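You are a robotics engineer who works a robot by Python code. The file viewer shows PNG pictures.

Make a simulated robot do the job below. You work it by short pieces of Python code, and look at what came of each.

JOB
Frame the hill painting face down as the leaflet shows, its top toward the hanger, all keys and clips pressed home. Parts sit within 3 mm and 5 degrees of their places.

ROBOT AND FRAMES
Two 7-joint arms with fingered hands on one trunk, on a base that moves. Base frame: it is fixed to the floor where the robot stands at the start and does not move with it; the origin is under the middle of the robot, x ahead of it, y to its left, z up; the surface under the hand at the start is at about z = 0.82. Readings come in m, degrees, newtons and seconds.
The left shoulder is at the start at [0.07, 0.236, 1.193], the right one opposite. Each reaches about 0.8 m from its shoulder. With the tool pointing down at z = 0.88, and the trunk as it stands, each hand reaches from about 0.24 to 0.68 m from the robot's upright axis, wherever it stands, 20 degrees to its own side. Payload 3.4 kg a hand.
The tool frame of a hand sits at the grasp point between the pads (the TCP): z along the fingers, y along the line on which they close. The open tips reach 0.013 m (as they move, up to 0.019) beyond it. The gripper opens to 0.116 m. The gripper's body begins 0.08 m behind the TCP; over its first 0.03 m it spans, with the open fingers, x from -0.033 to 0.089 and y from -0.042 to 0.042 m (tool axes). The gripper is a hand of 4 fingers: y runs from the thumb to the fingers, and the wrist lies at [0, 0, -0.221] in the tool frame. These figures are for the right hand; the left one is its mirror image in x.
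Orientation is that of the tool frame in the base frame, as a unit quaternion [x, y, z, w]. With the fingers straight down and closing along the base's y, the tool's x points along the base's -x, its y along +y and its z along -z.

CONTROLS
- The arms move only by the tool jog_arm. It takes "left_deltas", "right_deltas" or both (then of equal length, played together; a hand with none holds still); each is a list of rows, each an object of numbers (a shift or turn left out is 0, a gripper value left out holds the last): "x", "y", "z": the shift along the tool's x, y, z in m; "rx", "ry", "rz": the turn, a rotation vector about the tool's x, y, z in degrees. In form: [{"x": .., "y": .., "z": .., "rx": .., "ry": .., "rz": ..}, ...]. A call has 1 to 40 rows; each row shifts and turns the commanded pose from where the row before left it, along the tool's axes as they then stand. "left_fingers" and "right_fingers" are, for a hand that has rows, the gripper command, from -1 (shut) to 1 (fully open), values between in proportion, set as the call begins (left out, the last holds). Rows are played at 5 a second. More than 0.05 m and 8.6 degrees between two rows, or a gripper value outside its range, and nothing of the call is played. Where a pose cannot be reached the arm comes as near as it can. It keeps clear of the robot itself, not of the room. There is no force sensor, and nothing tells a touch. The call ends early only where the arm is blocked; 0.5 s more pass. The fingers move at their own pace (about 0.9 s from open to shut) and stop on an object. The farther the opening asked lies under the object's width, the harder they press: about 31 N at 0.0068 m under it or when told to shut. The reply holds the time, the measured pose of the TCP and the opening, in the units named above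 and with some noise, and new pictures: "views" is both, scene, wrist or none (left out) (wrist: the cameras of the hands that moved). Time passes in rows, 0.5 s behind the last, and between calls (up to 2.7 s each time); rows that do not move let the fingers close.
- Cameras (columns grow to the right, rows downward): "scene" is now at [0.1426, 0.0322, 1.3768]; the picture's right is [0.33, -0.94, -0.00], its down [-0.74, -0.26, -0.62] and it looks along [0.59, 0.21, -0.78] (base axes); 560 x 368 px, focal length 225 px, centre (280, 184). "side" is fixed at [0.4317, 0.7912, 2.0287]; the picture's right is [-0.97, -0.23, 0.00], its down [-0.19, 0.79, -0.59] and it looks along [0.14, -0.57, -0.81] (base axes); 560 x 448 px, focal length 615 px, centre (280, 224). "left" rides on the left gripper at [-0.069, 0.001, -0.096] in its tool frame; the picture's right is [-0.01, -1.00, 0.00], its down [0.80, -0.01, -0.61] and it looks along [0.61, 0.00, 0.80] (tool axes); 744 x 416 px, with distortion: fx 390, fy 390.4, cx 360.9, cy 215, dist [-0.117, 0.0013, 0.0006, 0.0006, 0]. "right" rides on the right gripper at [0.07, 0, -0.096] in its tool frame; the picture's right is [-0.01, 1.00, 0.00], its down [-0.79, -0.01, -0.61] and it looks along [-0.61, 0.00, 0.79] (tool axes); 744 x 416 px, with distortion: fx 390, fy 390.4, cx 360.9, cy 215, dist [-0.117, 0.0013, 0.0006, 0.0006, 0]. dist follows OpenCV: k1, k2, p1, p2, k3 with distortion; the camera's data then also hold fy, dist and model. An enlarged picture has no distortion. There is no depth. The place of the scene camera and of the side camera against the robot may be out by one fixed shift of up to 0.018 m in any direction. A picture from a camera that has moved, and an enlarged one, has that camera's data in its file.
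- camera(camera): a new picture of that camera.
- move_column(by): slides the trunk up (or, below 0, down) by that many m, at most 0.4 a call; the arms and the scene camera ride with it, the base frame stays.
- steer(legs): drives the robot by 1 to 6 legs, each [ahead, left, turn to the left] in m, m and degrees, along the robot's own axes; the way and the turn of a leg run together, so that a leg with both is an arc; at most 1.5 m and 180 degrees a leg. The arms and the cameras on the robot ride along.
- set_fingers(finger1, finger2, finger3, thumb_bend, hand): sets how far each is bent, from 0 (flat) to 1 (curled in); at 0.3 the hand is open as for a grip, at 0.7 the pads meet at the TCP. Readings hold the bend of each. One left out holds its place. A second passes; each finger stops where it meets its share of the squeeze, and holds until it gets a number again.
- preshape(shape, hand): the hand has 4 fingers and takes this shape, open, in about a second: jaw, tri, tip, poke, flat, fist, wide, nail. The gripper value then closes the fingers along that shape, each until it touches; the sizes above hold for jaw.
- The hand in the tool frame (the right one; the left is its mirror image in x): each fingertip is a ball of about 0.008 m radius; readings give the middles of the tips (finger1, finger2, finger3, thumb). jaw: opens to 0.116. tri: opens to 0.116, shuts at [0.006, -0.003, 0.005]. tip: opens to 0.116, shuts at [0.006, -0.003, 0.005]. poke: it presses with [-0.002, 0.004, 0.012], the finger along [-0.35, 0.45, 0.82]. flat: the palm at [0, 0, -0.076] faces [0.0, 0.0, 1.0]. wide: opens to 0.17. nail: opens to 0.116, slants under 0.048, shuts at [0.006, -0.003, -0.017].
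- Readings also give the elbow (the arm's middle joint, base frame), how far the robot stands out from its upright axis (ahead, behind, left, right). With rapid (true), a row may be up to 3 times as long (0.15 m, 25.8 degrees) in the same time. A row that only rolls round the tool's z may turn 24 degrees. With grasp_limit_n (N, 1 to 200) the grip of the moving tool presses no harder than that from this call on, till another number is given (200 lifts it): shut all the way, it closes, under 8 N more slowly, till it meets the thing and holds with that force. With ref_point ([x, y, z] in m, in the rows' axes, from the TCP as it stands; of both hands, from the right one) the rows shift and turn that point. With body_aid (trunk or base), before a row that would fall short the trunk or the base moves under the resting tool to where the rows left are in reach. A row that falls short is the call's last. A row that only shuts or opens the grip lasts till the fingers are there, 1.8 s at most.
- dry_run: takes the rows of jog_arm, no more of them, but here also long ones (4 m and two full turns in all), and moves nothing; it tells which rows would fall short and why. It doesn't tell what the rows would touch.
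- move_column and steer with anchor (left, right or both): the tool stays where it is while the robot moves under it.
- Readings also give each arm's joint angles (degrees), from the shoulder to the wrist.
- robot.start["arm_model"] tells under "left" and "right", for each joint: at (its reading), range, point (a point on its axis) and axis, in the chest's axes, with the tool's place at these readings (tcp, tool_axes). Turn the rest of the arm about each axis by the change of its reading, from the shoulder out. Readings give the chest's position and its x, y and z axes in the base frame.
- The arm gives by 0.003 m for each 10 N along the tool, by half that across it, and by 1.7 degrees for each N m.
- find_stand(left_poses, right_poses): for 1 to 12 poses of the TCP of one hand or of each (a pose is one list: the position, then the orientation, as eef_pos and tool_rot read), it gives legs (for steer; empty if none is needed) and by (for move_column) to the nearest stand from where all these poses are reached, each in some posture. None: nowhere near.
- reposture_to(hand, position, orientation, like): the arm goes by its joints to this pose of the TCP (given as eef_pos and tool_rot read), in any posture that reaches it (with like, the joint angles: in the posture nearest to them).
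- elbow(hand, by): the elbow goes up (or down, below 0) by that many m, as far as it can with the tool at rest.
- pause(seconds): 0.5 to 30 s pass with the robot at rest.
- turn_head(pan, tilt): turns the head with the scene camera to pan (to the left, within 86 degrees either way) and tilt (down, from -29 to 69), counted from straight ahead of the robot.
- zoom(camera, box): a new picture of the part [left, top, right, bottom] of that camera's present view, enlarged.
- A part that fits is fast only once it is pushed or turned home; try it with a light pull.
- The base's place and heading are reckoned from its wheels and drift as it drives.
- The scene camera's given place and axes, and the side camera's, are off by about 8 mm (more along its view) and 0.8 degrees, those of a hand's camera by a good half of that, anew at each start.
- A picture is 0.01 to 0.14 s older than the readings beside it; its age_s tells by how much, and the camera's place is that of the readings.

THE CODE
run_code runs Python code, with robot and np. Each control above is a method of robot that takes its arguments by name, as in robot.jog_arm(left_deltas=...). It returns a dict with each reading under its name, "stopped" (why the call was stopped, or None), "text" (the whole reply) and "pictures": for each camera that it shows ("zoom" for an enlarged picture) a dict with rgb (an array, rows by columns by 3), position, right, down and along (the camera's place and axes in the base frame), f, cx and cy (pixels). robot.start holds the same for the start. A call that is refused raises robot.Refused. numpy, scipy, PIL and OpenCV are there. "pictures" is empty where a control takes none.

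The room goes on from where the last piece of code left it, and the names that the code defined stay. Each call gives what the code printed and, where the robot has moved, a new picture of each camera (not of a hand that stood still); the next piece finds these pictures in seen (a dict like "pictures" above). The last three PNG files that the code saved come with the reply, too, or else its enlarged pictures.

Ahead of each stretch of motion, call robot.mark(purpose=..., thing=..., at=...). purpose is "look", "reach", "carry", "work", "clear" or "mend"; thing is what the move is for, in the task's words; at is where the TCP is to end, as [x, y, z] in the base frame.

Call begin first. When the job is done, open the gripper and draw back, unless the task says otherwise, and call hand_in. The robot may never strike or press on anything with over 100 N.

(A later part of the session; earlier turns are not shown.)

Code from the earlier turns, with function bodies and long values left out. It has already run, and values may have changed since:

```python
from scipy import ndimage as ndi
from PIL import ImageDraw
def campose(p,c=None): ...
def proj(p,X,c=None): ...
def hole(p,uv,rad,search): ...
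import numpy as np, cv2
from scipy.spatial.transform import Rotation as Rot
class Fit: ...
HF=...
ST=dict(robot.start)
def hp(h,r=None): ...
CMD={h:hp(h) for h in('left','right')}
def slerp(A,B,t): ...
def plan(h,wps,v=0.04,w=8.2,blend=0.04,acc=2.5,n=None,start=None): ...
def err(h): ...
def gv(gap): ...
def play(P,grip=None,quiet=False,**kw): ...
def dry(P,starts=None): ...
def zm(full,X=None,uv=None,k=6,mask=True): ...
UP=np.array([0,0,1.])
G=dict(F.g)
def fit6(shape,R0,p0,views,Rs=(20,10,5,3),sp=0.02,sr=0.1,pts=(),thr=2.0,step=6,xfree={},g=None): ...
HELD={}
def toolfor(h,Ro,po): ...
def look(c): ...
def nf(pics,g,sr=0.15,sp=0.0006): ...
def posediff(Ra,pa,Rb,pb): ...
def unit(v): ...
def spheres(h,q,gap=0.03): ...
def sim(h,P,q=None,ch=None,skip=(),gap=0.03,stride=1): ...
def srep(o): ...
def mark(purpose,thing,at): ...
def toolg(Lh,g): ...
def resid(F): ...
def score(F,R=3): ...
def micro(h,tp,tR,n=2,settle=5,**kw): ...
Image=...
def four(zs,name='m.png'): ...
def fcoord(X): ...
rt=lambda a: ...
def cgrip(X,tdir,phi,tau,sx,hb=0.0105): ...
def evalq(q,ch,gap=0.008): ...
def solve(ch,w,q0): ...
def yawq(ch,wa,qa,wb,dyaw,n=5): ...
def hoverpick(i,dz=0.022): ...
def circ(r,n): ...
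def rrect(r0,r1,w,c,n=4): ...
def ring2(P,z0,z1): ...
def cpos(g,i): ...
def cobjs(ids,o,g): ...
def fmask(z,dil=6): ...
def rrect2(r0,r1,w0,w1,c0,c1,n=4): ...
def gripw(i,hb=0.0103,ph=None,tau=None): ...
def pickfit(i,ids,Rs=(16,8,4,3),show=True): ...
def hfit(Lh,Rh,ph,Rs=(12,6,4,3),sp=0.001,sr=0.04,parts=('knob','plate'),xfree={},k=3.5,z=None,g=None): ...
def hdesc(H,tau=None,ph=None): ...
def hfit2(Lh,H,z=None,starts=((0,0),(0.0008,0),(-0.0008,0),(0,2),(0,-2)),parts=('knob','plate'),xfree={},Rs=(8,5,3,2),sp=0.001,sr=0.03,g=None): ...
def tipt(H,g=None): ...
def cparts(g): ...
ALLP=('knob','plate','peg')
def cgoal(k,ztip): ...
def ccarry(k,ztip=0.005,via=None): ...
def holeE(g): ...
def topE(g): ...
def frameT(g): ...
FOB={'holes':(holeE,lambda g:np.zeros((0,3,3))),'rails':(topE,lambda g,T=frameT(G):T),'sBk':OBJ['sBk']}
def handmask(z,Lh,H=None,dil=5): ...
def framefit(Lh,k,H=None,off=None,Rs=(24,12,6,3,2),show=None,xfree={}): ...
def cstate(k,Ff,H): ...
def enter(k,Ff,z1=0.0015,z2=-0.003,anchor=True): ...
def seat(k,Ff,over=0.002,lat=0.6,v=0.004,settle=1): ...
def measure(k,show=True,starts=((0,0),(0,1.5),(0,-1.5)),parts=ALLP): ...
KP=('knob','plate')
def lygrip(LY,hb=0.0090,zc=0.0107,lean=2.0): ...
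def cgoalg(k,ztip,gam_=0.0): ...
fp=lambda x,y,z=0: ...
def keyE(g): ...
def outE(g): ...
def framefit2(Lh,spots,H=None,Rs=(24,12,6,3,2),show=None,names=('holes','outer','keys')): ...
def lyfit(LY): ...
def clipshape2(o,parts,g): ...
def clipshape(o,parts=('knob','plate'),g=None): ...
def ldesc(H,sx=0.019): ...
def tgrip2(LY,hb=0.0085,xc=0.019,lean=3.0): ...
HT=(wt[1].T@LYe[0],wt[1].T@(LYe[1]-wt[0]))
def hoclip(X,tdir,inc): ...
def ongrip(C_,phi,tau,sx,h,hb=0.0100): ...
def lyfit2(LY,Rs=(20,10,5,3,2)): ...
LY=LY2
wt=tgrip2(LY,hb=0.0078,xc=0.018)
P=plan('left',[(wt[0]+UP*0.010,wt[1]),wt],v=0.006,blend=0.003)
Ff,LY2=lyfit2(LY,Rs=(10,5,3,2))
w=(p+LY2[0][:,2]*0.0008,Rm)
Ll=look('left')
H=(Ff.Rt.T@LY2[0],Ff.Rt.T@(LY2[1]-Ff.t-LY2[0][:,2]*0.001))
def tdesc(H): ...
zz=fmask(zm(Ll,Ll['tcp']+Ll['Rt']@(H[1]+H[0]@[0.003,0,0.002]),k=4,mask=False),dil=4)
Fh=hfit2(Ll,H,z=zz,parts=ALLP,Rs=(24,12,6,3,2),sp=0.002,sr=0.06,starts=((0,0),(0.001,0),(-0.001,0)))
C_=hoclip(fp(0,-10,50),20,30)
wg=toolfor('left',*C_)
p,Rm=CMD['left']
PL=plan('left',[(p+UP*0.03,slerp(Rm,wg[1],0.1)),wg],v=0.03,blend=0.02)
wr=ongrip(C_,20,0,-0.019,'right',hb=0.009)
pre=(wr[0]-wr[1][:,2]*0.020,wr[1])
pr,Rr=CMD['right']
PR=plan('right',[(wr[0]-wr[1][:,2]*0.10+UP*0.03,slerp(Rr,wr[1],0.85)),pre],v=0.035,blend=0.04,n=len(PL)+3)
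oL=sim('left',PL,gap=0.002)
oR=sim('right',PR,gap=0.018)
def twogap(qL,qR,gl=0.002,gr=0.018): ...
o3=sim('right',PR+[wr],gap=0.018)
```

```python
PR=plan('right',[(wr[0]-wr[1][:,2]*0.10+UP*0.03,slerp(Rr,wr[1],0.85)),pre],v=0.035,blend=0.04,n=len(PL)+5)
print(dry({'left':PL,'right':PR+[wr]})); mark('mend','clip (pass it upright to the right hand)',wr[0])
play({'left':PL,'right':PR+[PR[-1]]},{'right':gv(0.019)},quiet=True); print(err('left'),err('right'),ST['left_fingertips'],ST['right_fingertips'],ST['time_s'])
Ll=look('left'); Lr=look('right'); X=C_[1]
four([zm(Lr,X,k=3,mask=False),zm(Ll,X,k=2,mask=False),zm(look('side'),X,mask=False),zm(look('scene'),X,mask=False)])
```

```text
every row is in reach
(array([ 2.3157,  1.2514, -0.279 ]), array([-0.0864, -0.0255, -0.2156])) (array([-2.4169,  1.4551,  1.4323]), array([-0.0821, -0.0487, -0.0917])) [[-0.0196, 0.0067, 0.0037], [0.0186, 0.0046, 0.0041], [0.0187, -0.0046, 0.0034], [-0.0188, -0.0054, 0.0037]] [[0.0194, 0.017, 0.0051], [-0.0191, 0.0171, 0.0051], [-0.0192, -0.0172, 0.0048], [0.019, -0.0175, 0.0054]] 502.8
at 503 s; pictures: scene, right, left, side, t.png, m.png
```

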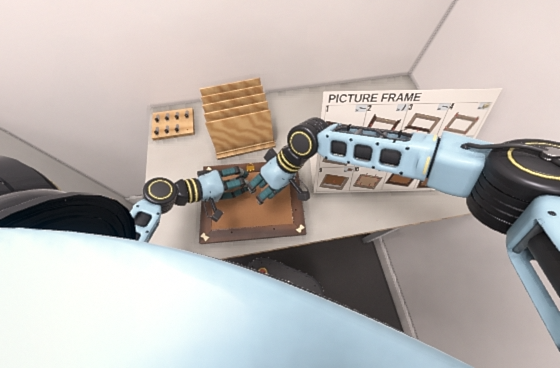

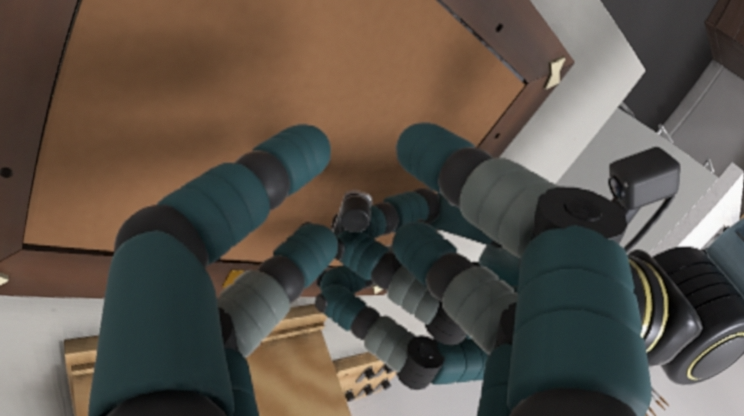

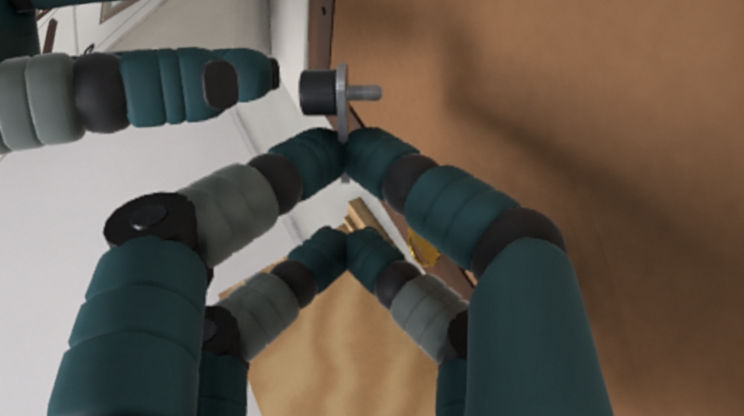

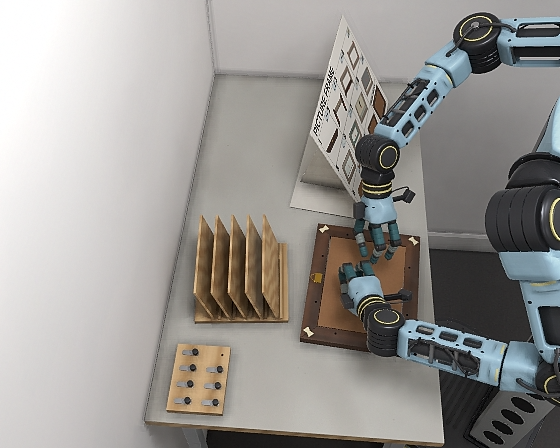

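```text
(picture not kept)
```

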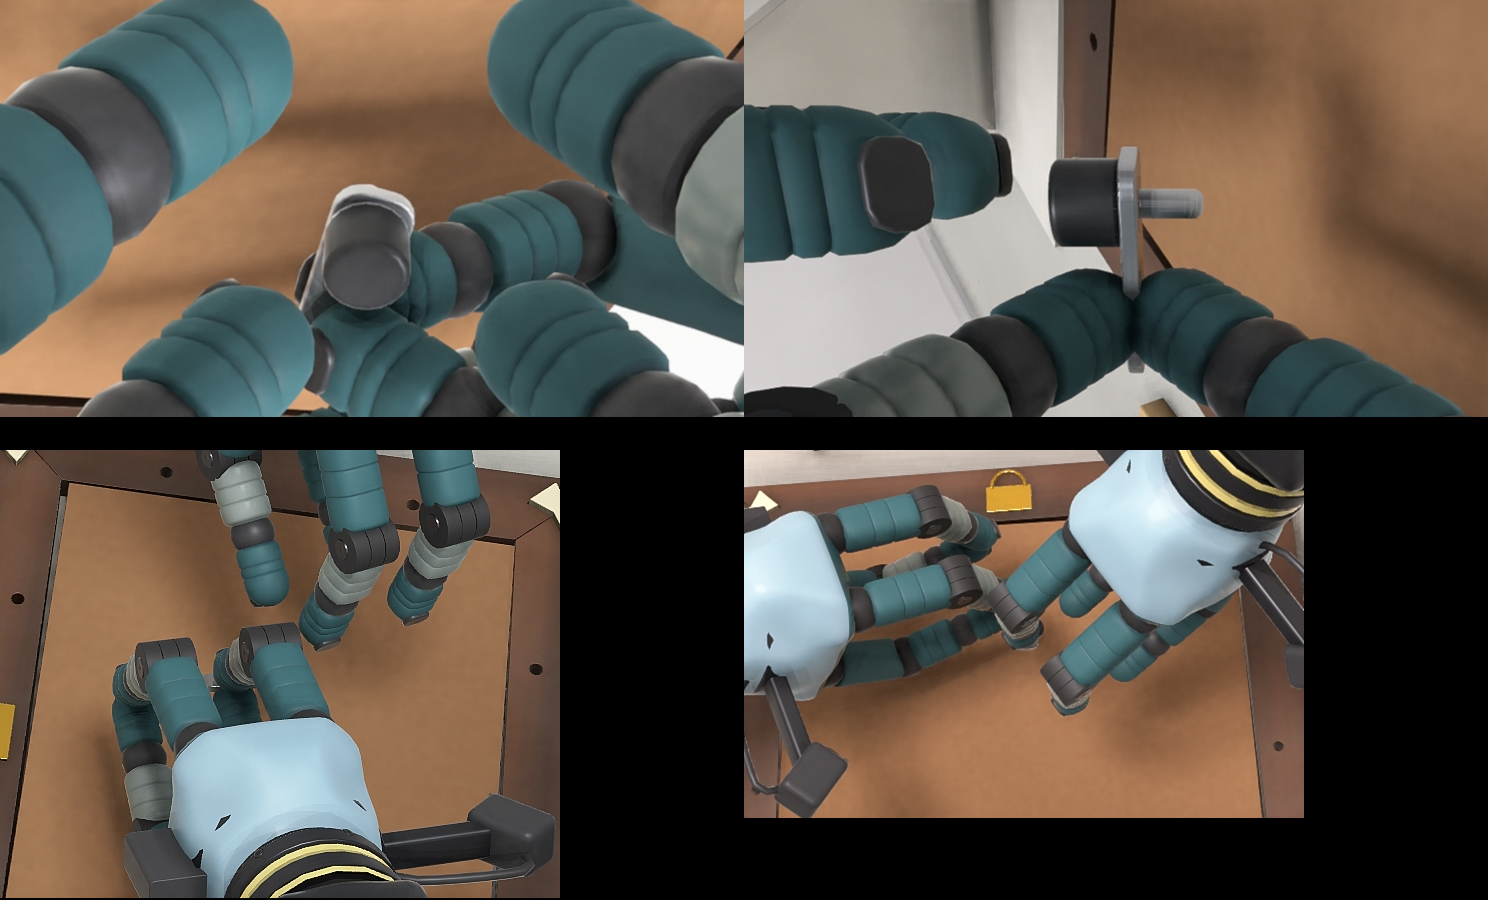

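```python
def framefit2(Lh,spots,H=None,Rs=(24,12,6,3,2),show=None,names=('holes','outer','keys'),verbose=True):
    vs=[]; h=Lh['cam']
    for X,kk in spots:
        u,v=proj(Lh,X)[0]
        if -20<u<764 and -30<v<436 and (X-Lh['position'])@Lh['along']>0.03: vs.append((handmask(zm(Lh,X,k=kk,mask=False),Lh,H),list(names)))
    best=None; key=f"n{Lh['pid']}_"; d=unit(Lh['along']); r0=hp(h)[0]+OFFH[h]
    for p in (CMD[h][0],r0,r0+d*0.002,r0-d*0.002):
        g=dict(G); fr=nf([Lh],g,0.2,0.0015); pri={a_:0. for a_ in fr}
        for i in range(3): g[key+str(i+3)]=(p-Lh['tcp'])[i]; pri[key+str(i+3)]=(r0-Lh['tcp'])[i]
        F=Fit(g,fr,FOB,vs,prior=pri); F.run(Rs,step=7); F.sc=score(F)
        if best is None or F.sc>best.sc: best=F
    F=best; F.t,F.Rt=toolg(Lh,F.g); F.vs=vs; F.Lh=Lh; F.gN=dict(G); F.gN.update({k:v for k,v in F.g.items() if k.startswith(key)})
    print(h,'true-cmd',*posediff(CMD[h][1],CMD[h][0],F.Rt,F.t),'true-read',*posediff(hp(h)[1],hp(h)[0],F.Rt,F.t),[(r[1][0],r[2],r[3]) for r in resid(F)] if verbose else '','sd',[round(float(F.sd[key+str(i)])*1000,2) for i in(3,4,5)])
    if show: four([np.array(F.draw(z,nn,scale=1)) for z,nn in vs[:show]])
    return F
OFFH={'left':np.array([-0.0026,-0.0005,0.0]),'right':np.array([-0.001,0.0,0.0])}
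FR_=framefit2(Lr,[(fp(-104,125),3.5),(fp(-98,60),4),(fp(-48,128),4),(fp(100,-125),3.5),(fp(48,-128),3.5),(fp(110,-40),3)],Rs=(30,16,8,4,2),show=6)
def lh_clip(Ll,H):
    zz=fmask(zm(Ll,Ll['tcp']+Ll['Rt']@(H[1]+H[0]@[0.003,0,0.002]),k=4,mask=False),dil=4); return hfit2(Ll,H,z=zz,parts=ALLP,Rs=(10,6,3,2),sp=0.001,sr=0.03,starts=((0,0),(0.001,0),(-0.001,0)))
Fh=lh_clip(Ll,HELD['left']); print(*tdesc(Fh.H),[round(f_.sc) for f_ in Fh.all]); HELD['left']=Fh.H
def relfit(Lr,FR_,Hl,pl):
    Rl=hp('left')[1]; R0,p0=Rl@Hl[0],pl+Rl@Hl[1]; z=fmask(zm(Lr,p0+R0@[0.003,0,0.004]+(Lr['tcp']-FR_.t),k=6,mask=False),dil=4); o=Fit(FR_.gN,{},{},[]).pic(z,FR_.gN)['position']
    sh=clipshape(R0.T@(o-p0),KP); Fc,(R1,p1)=fit6(sh,R0,p0,[z],(30,16,8,4,3),sp=0.0012,sr=0.006,g=FR_.gN,step=4); Fc.z=z; Fc.pose=(R1,p1)
    print('clip by right cam - by left arm',((p1-p0)*1000).round(2),'right ball in clip',(R1.T@(FR_.t+FR_.Rt@[-0.019,0,0.005]-p1)*1000).round(2),resid(Fc)); return Fc
Fc=relfit(Lr,FR_,Fh.H,(CMD['left'][0]+hp('left')[0]+OFFH['left'])/2); Image.fromarray(np.array(Fc.draw(Fc.z,['H'],scale=1.5))).save('a.png')
```

```text
right true-cmd [-4.99  0.56  1.71] [-0.15  0.02  0.  ] true-read [-2.58 -0.9   0.28] [-0.07  0.07  0.09] [('h', 10, 0.88), ('o', 43, 0.27), ('k', 42, 0.57), ('h', 10, 0.67), ('o', 44, 0.05), ('k', 50, 1.07), ('h', 9, 0.58), ('o', 17, 0.58), ('k', 20, 0.89), ('o', 10, 0.23), ('k', 16, 1.35), ('h', 22, 0.31), ('o', 8, 0.02)] sd [0.17, 0.16, 0.1]
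ball in clip [17.33  2.38  0.59] turn vs plan [-1.2  0.4  0.5] [125, 125, 125]
clip by right cam - by left arm [-0.01 -0.74  0.36] right ball in clip [-3.43  1.78 29.37] [('ri', 'H', 102, 0.44)]
at 503 s; pictures: m.png, t.png, a.png
```

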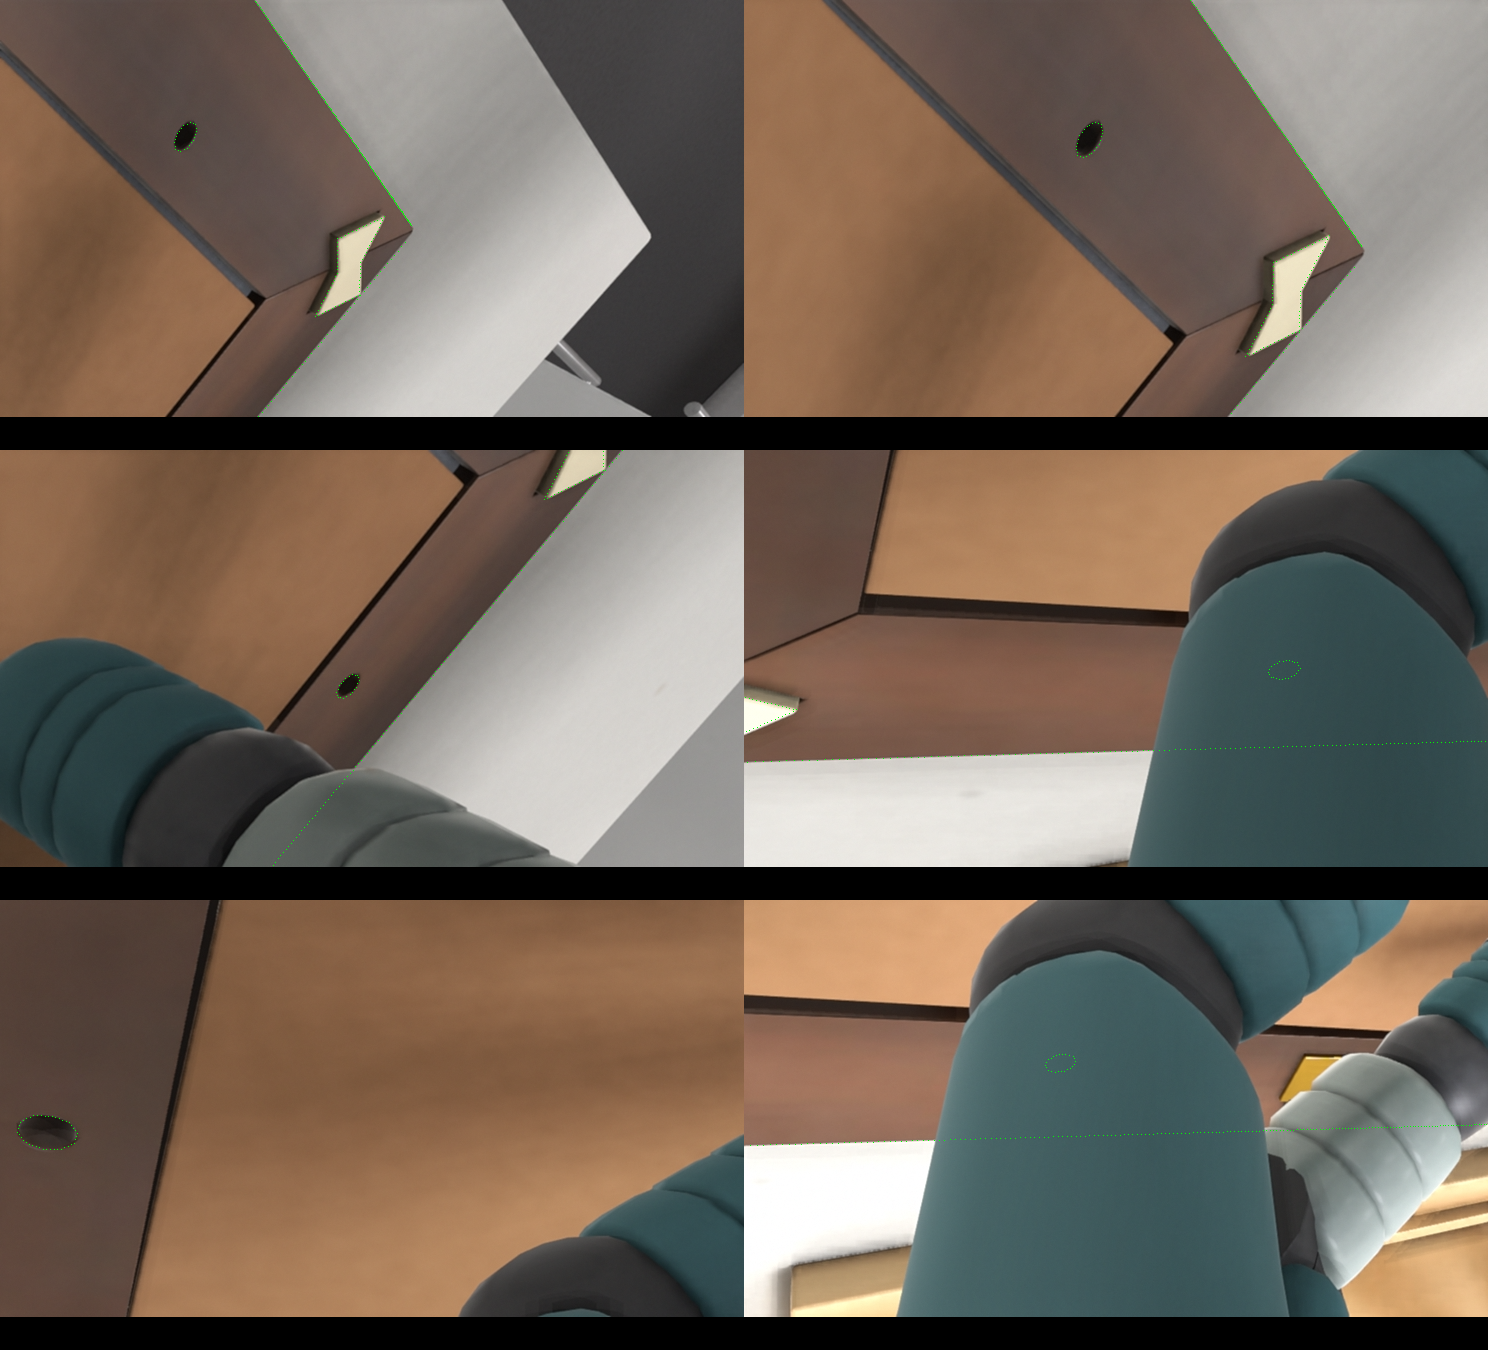

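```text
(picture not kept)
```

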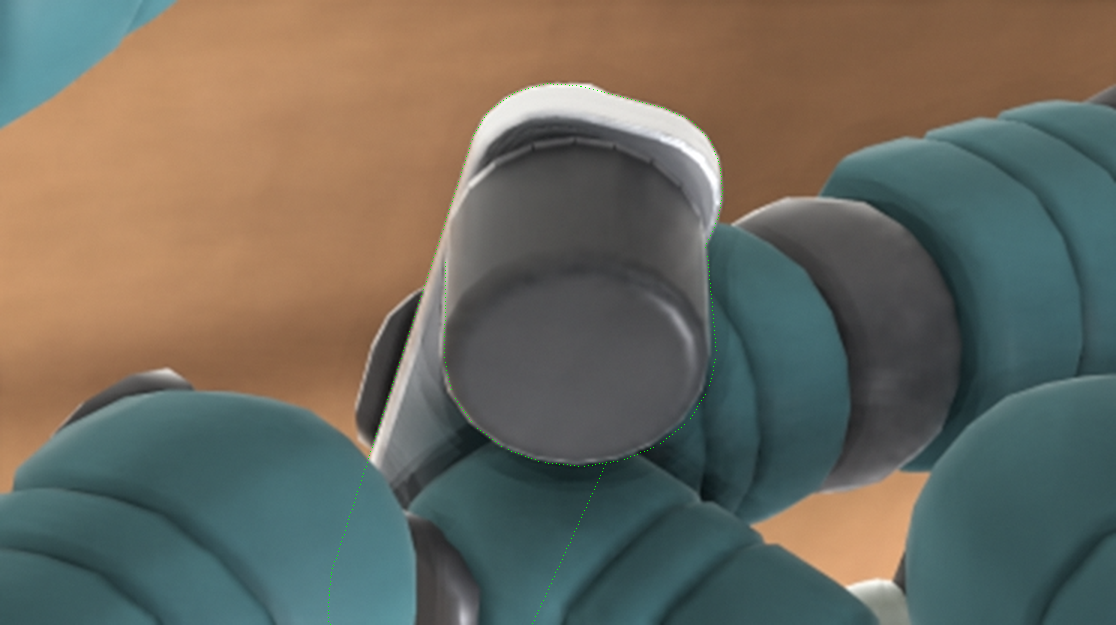

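```python
OFFH['right']=np.array([-0.0026,-0.0007,0.0002]); CMD['right']=(FR_.t,FR_.Rt); Cn=Fc.pose
wr=ongrip(Cn,20,0,-0.019,'right',hb=0.009); P=plan('right',[(wr[0]-wr[1][:,2]*0.012,wr[1]),wr],v=0.007,blend=0.003); print(dry({'right':P}))
play({'right':P+[wr]},quiet=True); print(err('right'),ST['right_fingertips'],ST['time_s'])
def hocheck():
    Ll=look('left'); Lr=look('right'); FR_=framefit2(Lr,[(fp(-104,125),3.5),(fp(-48,128),4),(fp(100,-125),3.5),(fp(48,-128),3.5),(fp(110,-40),3)],Rs=(20,10,5,2),verbose=False)
    Fc=relfit(Lr,FR_,HELD['left'],Cn[1]-hp('left')[1]@HELD['left'][1])
    zl=zm(Ll,Ll['tcp']+Ll['Rt']@(HELD['left'][1]+HELD['left'][0]@[0.002,0,0.008]),k=3.5,mask=False); im=Image.fromarray(zl['rgb']); d=ImageDraw.Draw(im); R1,p1=Fc.pose; Hl=HELD['left']
    T=np.array(ST['right_fingertips'])
    for t in T[1:3]:
        Xc=R1.T@(FR_.t+FR_.Rt@np.array([-0.019,t[1],0.0047])-p1); X=Ll['tcp']+Ll['Rt']@(Hl[1]+Hl[0]@Xc); u,v=proj(zl,X)[0]; o,Rc=campose(zl); r=0.008*zl['f']/((X-o)@Rc[:,2]); d.ellipse([u-r,v-r,u+r,v+r],outline='yellow'); d.ellipse([u-2,v-2,u+2,v+2],outline='yellow')
    four([np.array(Fc.draw(Fc.z,['H'],scale=1)),np.array(im)]); return FR_,Fc,Ll
FR_,Fc,Ll=hocheck()
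```

```text
every row is in reach
(array([ 2.9912, -0.8515, -0.3831]), array([ 0.1481,  0.0022, -0.294 ])) [[0.0194, 0.017, 0.0051], [-0.0191, 0.0171, 0.0051], [-0.0192, -0.0172, 0.0048], [0.019, -0.0175, 0.0054]] 504.3
right true-cmd [ 0.25 -0.81  0.4 ] [ 0.18  0.03 -0.34] true-read [-2.74  0.04  0.78] [ 0.03  0.03 -0.04]  sd [0.35, 0.67, 0.17]
clip by right cam - by left arm [ 0.25 -0.44 -0.39] right ball in clip [-0.07  0.    9.94] [('ri', 'H', 138, 0.36)]
at 504 s; pictures: scene, right, side, t.png, m.png
```

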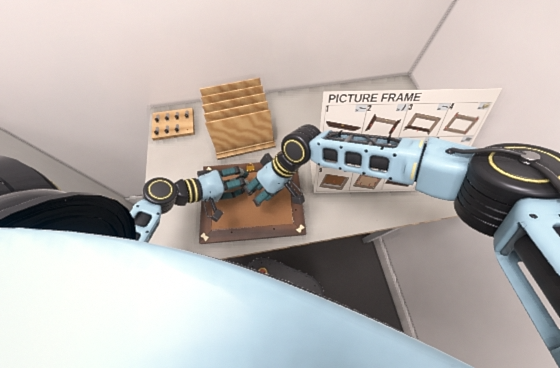

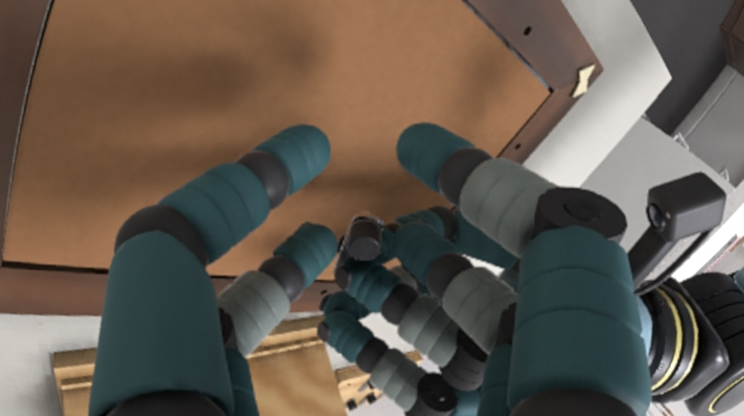

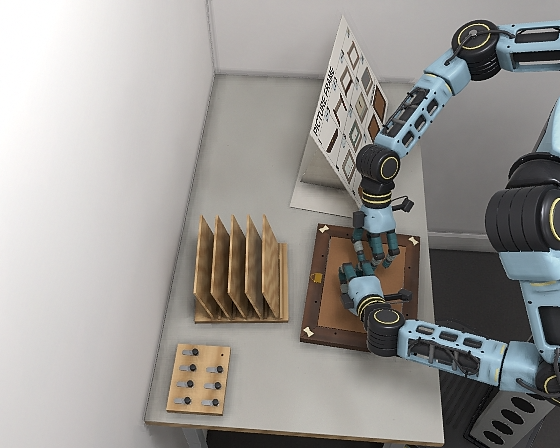

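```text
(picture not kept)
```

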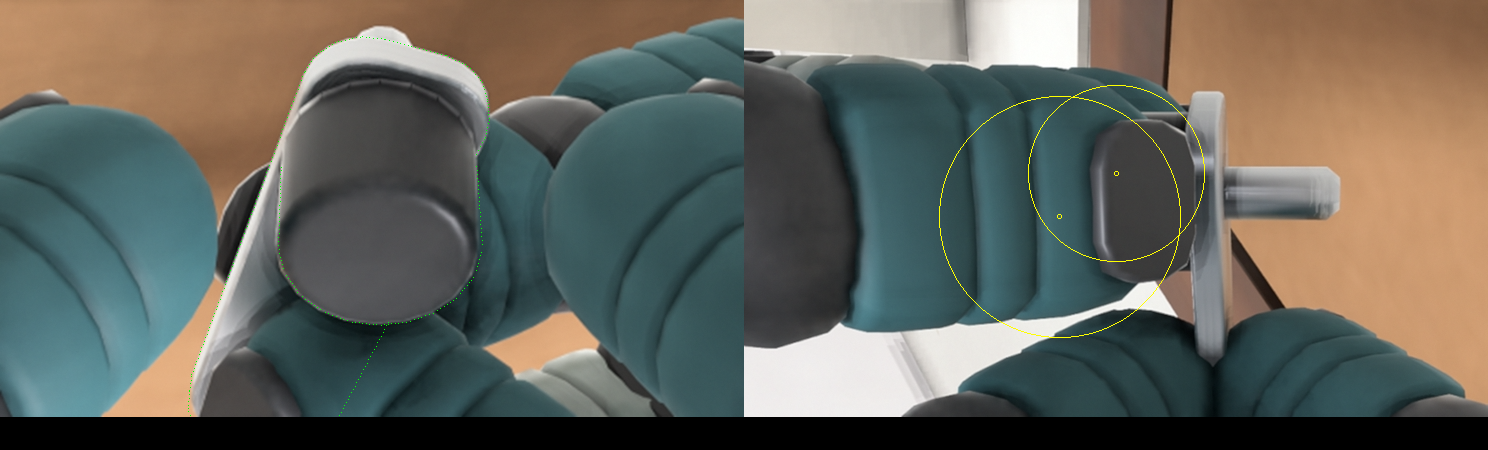

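```python
p,Rm=CMD['right']; d=Cn[0]@np.array([0.0011,0,-0.0016]); micro('right',p+d,Rm,n=1,settle=2); print(err('right'),ST['time_s'])
FR_,Fc,Ll=hocheck()
```

```text
step [ 0.8   1.11 -1.38] 0.0
(array([ 3.2337,  0.2238, -0.6008]), array([ 0.2124, -0.1319, -0.179 ])) 505.0
right true-cmd [-0.27 -0.37 -0.78] [ 0.22 -0.01 -0.39] true-read [-3.51 -0.6  -0.18] [ 0.01  0.13 -0.21]  sd [0.33, 0.62, 0.15]
clip by right cam - by left arm [ 0.44 -0.47 -0.4 ] right ball in clip [0.51 0.05 7.02] [('ri', 'H', 143, 0.4)]
at 505 s; pictures: scene, side, t.png, m.png
```

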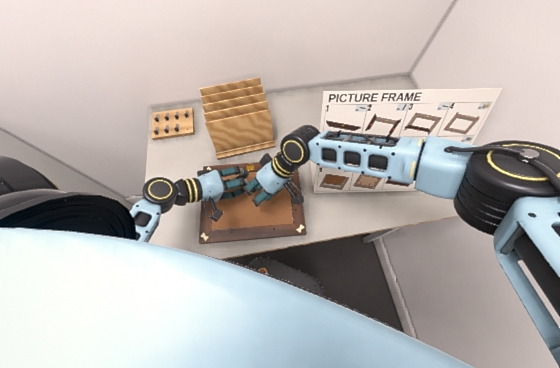

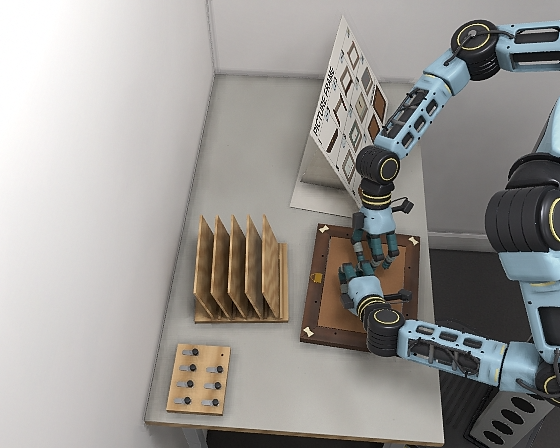

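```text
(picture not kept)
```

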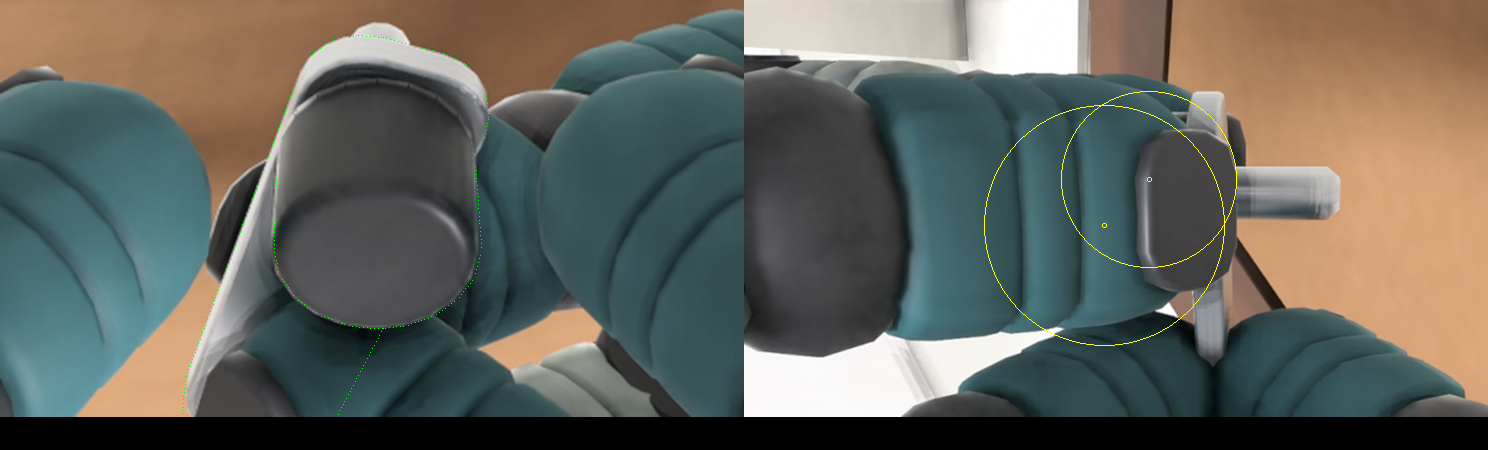

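```python
p,Rm=CMD['right']; w=(p+Cn[0]@np.array([0.0006,0,0.0003]),Rm)
play({'right':[w]*2},{'right':-1},quiet=True,grasp_limit_n=6); print(err('right'),ST['right_fingertips'],ST['time_s'])
play({'right':[w]},{'right':-1},quiet=True,grasp_limit_n=6); print(err('right'),ST['right_fingertips'],ST['left_fingertips'],ST['time_s'])
FR_,Fc,Ll=hocheck()
```

```text
(array([ 3.0342,  0.545 , -2.0778]), array([ 0.2124, -0.1319, -0.179 ])) [[0.0189, 0.0064, 0.0037], [-0.0186, 0.0118, 0.0049], [-0.0189, -0.0112, 0.0046], [0.0193, -0.0063, 0.004]] 506.3
(array([ 2.9342,  0.5469, -1.8778]), array([ 0.2124, -0.1319, -0.179 ])) [[0.0189, 0.0064, 0.0037], [-0.0186, 0.0118, 0.0049], [-0.0189, -0.0112, 0.0046], [0.0193, -0.0063, 0.004]] [[-0.0196, 0.0067, 0.0037], [0.0186, 0.0046, 0.0041], [0.0187, -0.0046, 0.0034], [-0.0188, -0.0054, 0.0037]] 506.6
right true-cmd [-0.08  0.84 -0.59] [ 0.14 -0.03 -0.31] true-read [-3.02  0.29  1.29] [-0.07  0.11 -0.14]  sd [0.31, 0.27, 0.13]
clip by right cam - by left arm [-0.05  0.45 -0.46] right ball in clip [1.84 0.2  7.48] [('ri', 'H', 78, 0.46)]
at 507 s; pictures: scene, right, side, t.png, m.png
```

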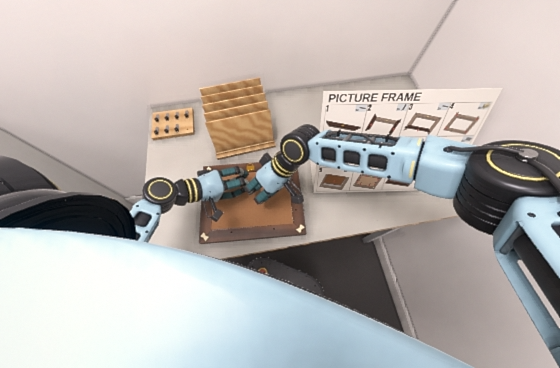

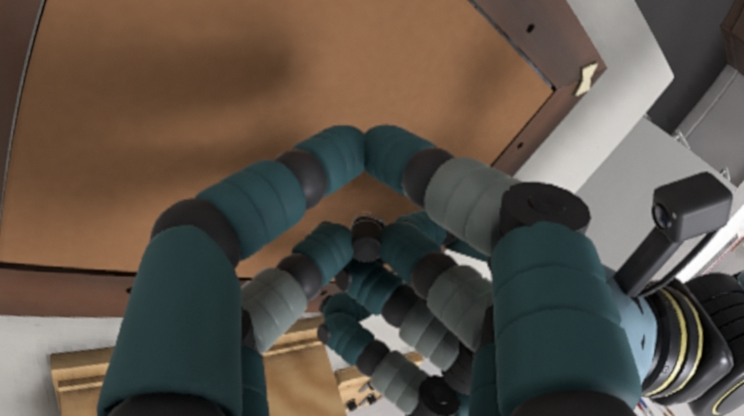

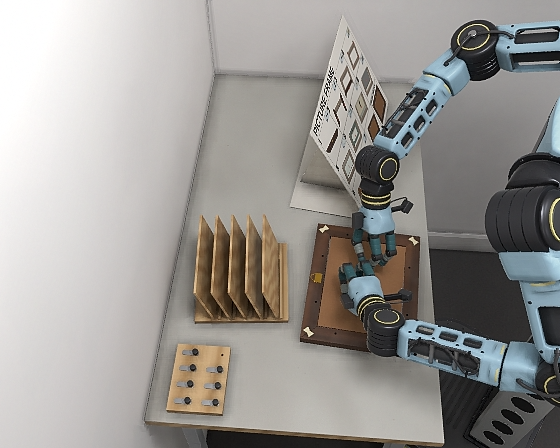

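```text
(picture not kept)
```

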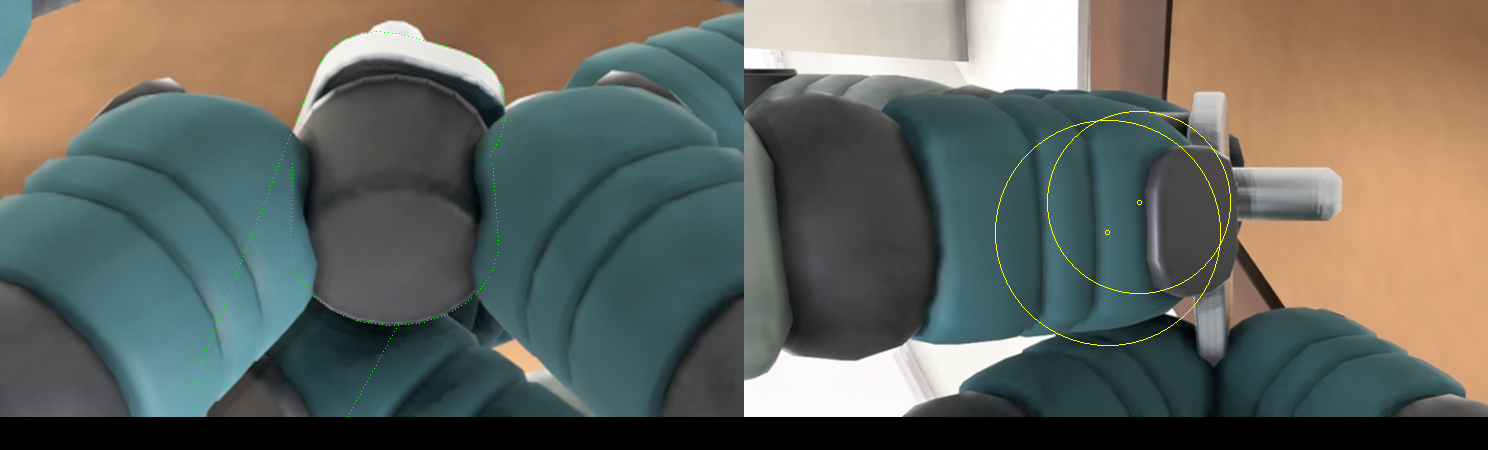

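```python
Ll=look('left'); Lr=look('right')
FL_=framefit2(Ll,[(fp(48,-128),4),(fp(104,-134),4),(fp(100,-60),3),(fp(104,40),3),(fp(104,100),3)],Rs=(20,10,5,2),show=4,names=('holes','rails','keys'))
FR_=framefit2(Lr,[(fp(-104,125),3.5),(fp(-98,60),4),(fp(-48,128),4),(fp(100,-125),3.5),(fp(70,-128),3.5),(fp(110,-40),3),(fp(104,60),4)],Rs=(20,10,5,2),names=('holes','rails','keys'))
zz=fmask(zm(Ll,Ll['tcp']+Ll['Rt']@(HELD['left'][1]+HELD['left'][0]@[0.006,0,-0.002]),k=3.5,mask=False),dil=4); im=zz['rgb'].astype(int); zz['mask']|=ndi.binary_dilation(ndi.binary_opening((im.max(2)<95)&(abs(im[...,0]-im[...,2])<10),iterations=3),iterations=4)
Fh=hfit2(Ll,HELD['left'],z=zz,parts=('plate','peg'),Rs=(8,5,3,2),sp=0.0005,sr=0.02,starts=((0,0),)); print(*tdesc(Fh.H),resid(Fh))
Cl=(FL_.Rt@Fh.H[0],FL_.t+FL_.Rt@Fh.H[1]); Hr=(FR_.Rt.T@Cl[0],FR_.Rt.T@(Cl[1]-FR_.t))
def rdesc(H): return 'ball in clip',(H[0].T@(np.array([-0.019,0,0.005])-H[1])*1000).round(2),'turn',np.degrees(Rot.from_matrix(ongrip((np.eye(3),np.zeros(3)),20,0,-0.019,'right')[1]@H[0]).as_rotvec()).round(2)
print('by left cam',*rdesc(Hr))
zr=fmask(zm(Lr,Lr['tcp']+Lr['Rt']@(Hr[1]+Hr[0]@[0.002,0,0.003]),k=6,mask=False),dil=4); F2=hfit2(Lr,Hr,z=zr,parts=ALLP,Rs=(20,10,5,3,2),sp=0.003,sr=0.03,starts=((0,0),(0.001,0),(-0.001,0)))
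for f_ in F2.all: print('by right cam',round(f_.sc),*rdesc(f_.H))
Image.fromarray(np.concatenate([np.array(Fh.draw(Fh.z,['H'],scale=1.2)),np.array(F2.draw(zr,['H'],scale=1.2))],1)).save('a.png')
```

```text
left true-cmd [1.48 1.79 0.63] [-0.04 -0.01 -0.  ] true-read [-0.84  0.54  1.01] [0.05 0.01 0.21] [('h', 4, 0.86), ('r', 19, 0.31), ('r', 21, 0.4), ('r', 7, 0.12), ('r', 6, 0.84), ('r', 2, 0.98)] sd [0.98, 1.04, 0.58]
right true-cmd [-0.15  0.91 -0.51] [ 0.1  -0.02 -0.35] true-read [-3.08  0.36  1.37] [-0.11  0.11 -0.17] [('h', 10, 0.66), ('r', 95, 0.14), ('k', 45, 0.97), ('h', 14, 0.67), ('r', 103, 0.06), ('k', 55, 1.04), ('h', 10, 0.73), ('r', 35, 0.48), ('k', 14, 0.74), ('h', 4, 0.14), ('r', 21, 0.14), ('h', 10, 0.63), ('r', 14, 0.89), ('k', 3, 2.1)] sd [0.12, 0.18, 0.09]
ball in clip [17.26  2.45  0.77] turn vs plan [-1.5  0.3  0.6] [('le', 'H', 54, 0.29)]
by left cam ball in clip [-0.45 -0.86  7.43] turn [-0.63  0.15  0.17]
by right cam 26 ball in clip [-0.39 -0.61  8.08] turn [ 0.53 -1.75 -0.17]
by right cam 26 ball in clip [-0.39 -0.61  8.07] turn [ 0.56 -1.73 -0.14]
by right cam 26 ball in clip [-0.47 -0.65  8.17] turn [ 0.34 -1.6  -0.27]
at 507 s; pictures: m.png, t.png, a.png
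```

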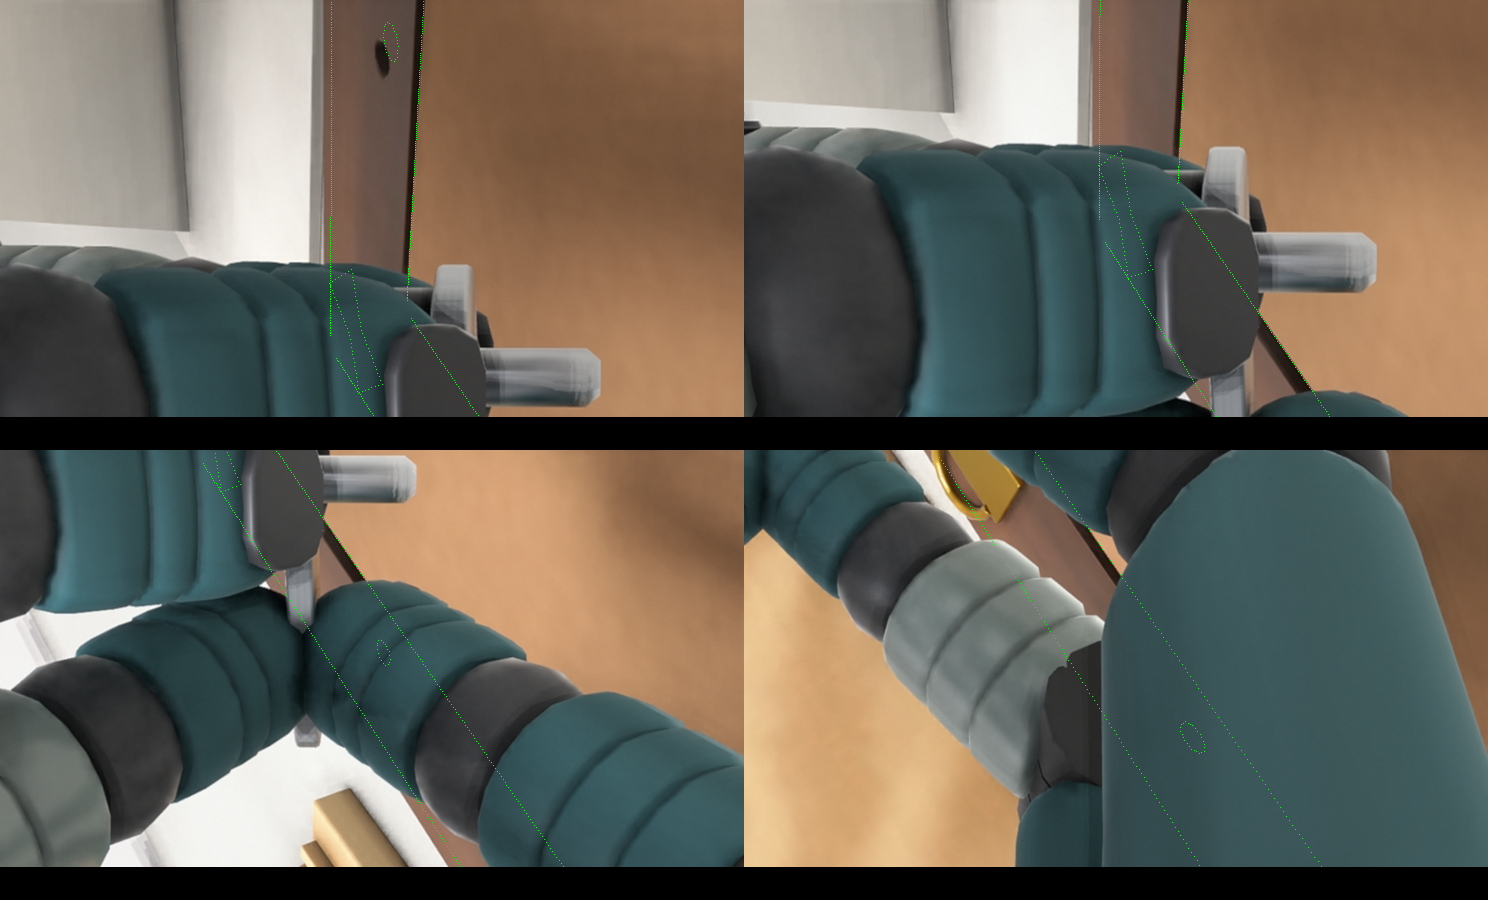

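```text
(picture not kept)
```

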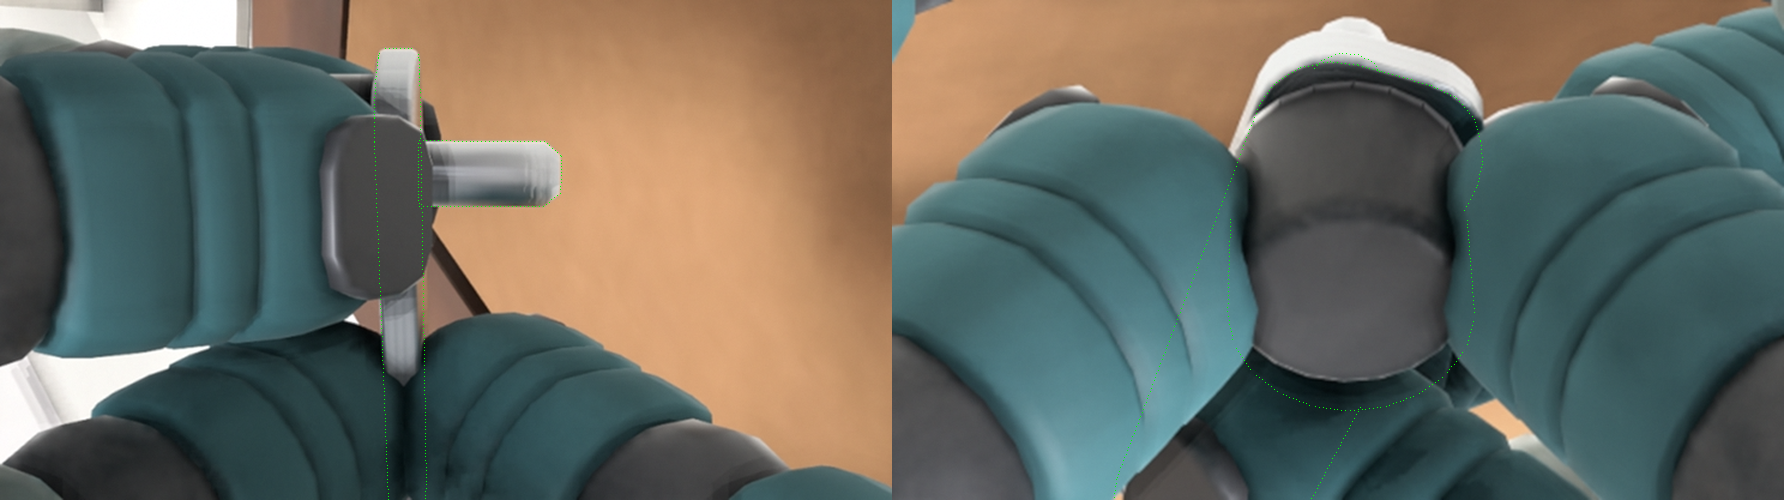

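```python
z0=FL_.vs[0][0]; b=hole(z0,(382,59),9,12); print(b)
g=dict(G); fr=nf([Ll],g,0.12,0.0015); key=f"n{Ll['pid']}_"; pri={k:0. for k in fr}; pri.update({key+str(3+i):OFFH['left'][i] for i in range(3)}); g.update(pri)
F=Fit(g,fr,FOB,FL_.vs,pts=[(z0,lambda g:HF['C1'](g),b[0],0.4)],prior=pri); F.run((0,8,4,3,2),step=7); tL,RL_=toolg(Ll,F.g); print(posediff(hp('left')[1],hp('left')[0],RL_,tL),resid(F),[round(float(F.sd[key+str(i)])*1000,2) for i in(3,4,5)])
Cl=(RL_@Fh.H[0],tL+RL_@Fh.H[1]); Hr=(FR_.Rt.T@Cl[0],FR_.Rt.T@(Cl[1]-FR_.t)); print('by left cam',*rdesc(Hr))
H1=(Hr[0],np.array([-0.019,0,0.005])-Hr[0]@[0.0018,0.0002,0.0075])
F2=hfit2(Lr,H1,z=zr,parts=ALLP,Rs=(10,5,3,2),sp=0.003,sr=0.03,starts=((0,0),(0.001,0),(-0.001,0)))
for f_ in F2.all: print('by right cam',round(f_.sc),*rdesc(f_.H),(tipt(f_.H)*1000).round(2))
F3=hfit2(Lr,H1,z=zr,parts=ALLP,Rs=(10,5,3,2),sp=0.003,sr=0.003,starts=((0,0),)); print('fixed turn',round(F3.sc),*rdesc(F3.H),(tipt(F3.H)*1000).round(2),{k:round(float(v)*1000,2) for k,v in F2.sd.items()})
four([np.array(F.draw(z0,['holes','rails'],scale=1)),np.array(F2.draw(zr,['H'],scale=1))])
```

```text
(array([381.8028,  57.7084]), np.float64(9.89039150251712), np.float64(0.6015620250254906))
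(array([-1.68, -1.17, -0.65]), array([ 0.2 , -0.  ,  0.06])) [('le', 'holes', 10, 0.38), ('le', 'rails', 40, 0.28), ('le', 'rails', 29, 0.31), ('le', 'rails', 8, 0.23), ('le', 'rails', 7, 1.19), ('le', 'rails', 2, 1.37), ('le', [0.07, 0.02])] [0.59, 0.72, 0.37]
by left cam ball in clip [0.99 1.02 8.35] turn [-0.49  0.02  0.07]
by right cam 57 ball in clip [1.79 0.27 7.57] turn [ 1.16  0.45 -0.42] [-17.22   0.73  21.62]
by right cam 57 ball in clip [1.79 0.28 7.56] turn [ 1.16  0.45 -0.48] [-17.22   0.73  21.62]
by right cam 56 ball in clip [1.79 0.27 7.57] turn [ 1.17  0.44 -0.38] [-17.22   0.73  21.62]
fixed turn 39 ball in clip [1.8  0.11 7.56] turn [-0.45  0.05  0.04] [-17.21   0.4   21.62] {'Hrx': 6.09, 'Hry': 7.46, 'Hrz': 13.48, 'Hpx': 0.1, 'Hpy': 0.21, 'Hpz': 0.16}
at 507 s; pictures: m.png
```

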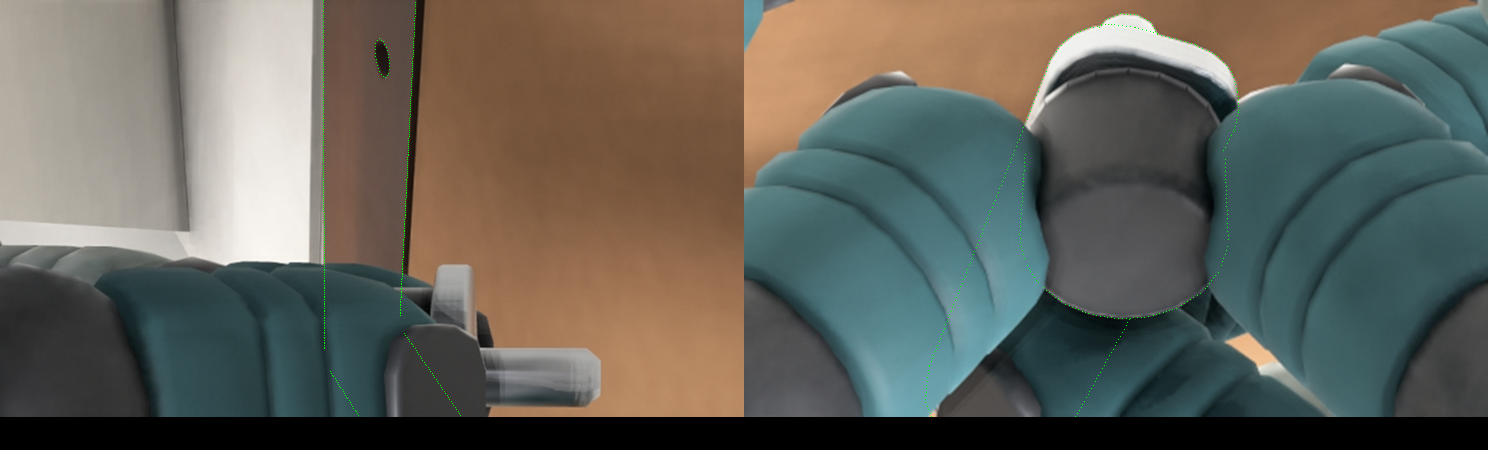

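```python
RB={'right':0.0009,'left':0.0}
def debias(h,H):
    o=CAMT[h]; return H[0],H[1]+unit(H[1]-o)*RB[h]
CAMT={h:L_['Rt'].T@(campose(L_)[0]-L_['tcp']) for h,L_ in(('left',Ll),('right',Lr))}; print(CAMT)
HRAW={'right':F2.H}; HELD['right']=debias('right',(slerp(F2.H[0],Hr[0],0.4),F2.H[1])); print(*rdesc(HELD['right']))
CMD['right']=(FR_.t,FR_.Rt); CMD['left']=(hp('left')[0]+OFFH['left'],hp('left')[1])
def hoverpick(i,dz=0.016): w=gripw(i,hb=0.0088); return w[0]+UP*dz,w[1]
p,Rm=CMD['left']; w=hoverpick(5); b=(p-Rm[:,2]*0.045,Rm); m=(np.array([0.53,0.30,0.95]),slerp(Rm,w[1],0.6))
PL=[(p,Rm)]*2+plan('left',[(b[0],b[1],0.02),m,(w[0]+[-0.015,0.008,0.03],w[1],0.02),w],v=0.04,blend=0.05,acc=3.5)
pr,Rr=CMD['right']; wi=toolfor('right',*cgoal('C2',0.0045))
PR=[(pr,Rr)]*6+plan('right',[(wi[0]+UP*0.035,wi[1]),wi],v=0.03,w=7.5,blend=0.02)
oL=sim('left',PL,gap=0.018); oR=sim('right',PR,gap=0.008); print(len(PL),len(PR),srep(oL),srep(oR),dry({'left':PL,'right':PR}))
print([float(twogap(oL['Q'][min(i,len(PL)-1)],oR['Q'][i],0.018,0.008)[0]) for i in range(10)]); print([fcoord(p_).tolist() for p_,_ in PL[:7]])
```

```text
{'left': array([-0.0734, -0.0042, -0.0929]), 'right': array([ 0.0731, -0.0003, -0.0974])}
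ball in clip [ 1.27 -0.02  8.26] turn [ 0.5   0.28 -0.22]
17 20 ({'e': 0.0, 'lim': 16.865, 'dP': 0.07, 'dGl': 0.063, 'dBk': 0.055, 'dM': 0.046, 'dFi': 0.053, 'wall': 0.077, 'table': 0.034}, [9.0, 56.0, -14.0, 72.0, 57.0, -66.0, -86.0]) ({'e': 0.0, 'lim': 19.364, 'leaf': 0.044, 'table': 0.069}, [83.0, -1.0, -126.0, 91.0, 80.0, -54.0, -129.0]) every row is in reach
[0.004, 0.004, 0.005, 0.008, 0.027, 0.057, 0.095, 0.135, 0.181, 0.224]
[[31.9, 7.9, 55.1], [31.9, 7.9, 55.1], [30.1, 12.4, 57.7], [24.9, 25.8, 65.5], [22.0, 49.9, 76.8], [39.3, 81.7, 83.2], [58.4, 114.1, 89.2]]
at 507 s; pictures: scene, side
```

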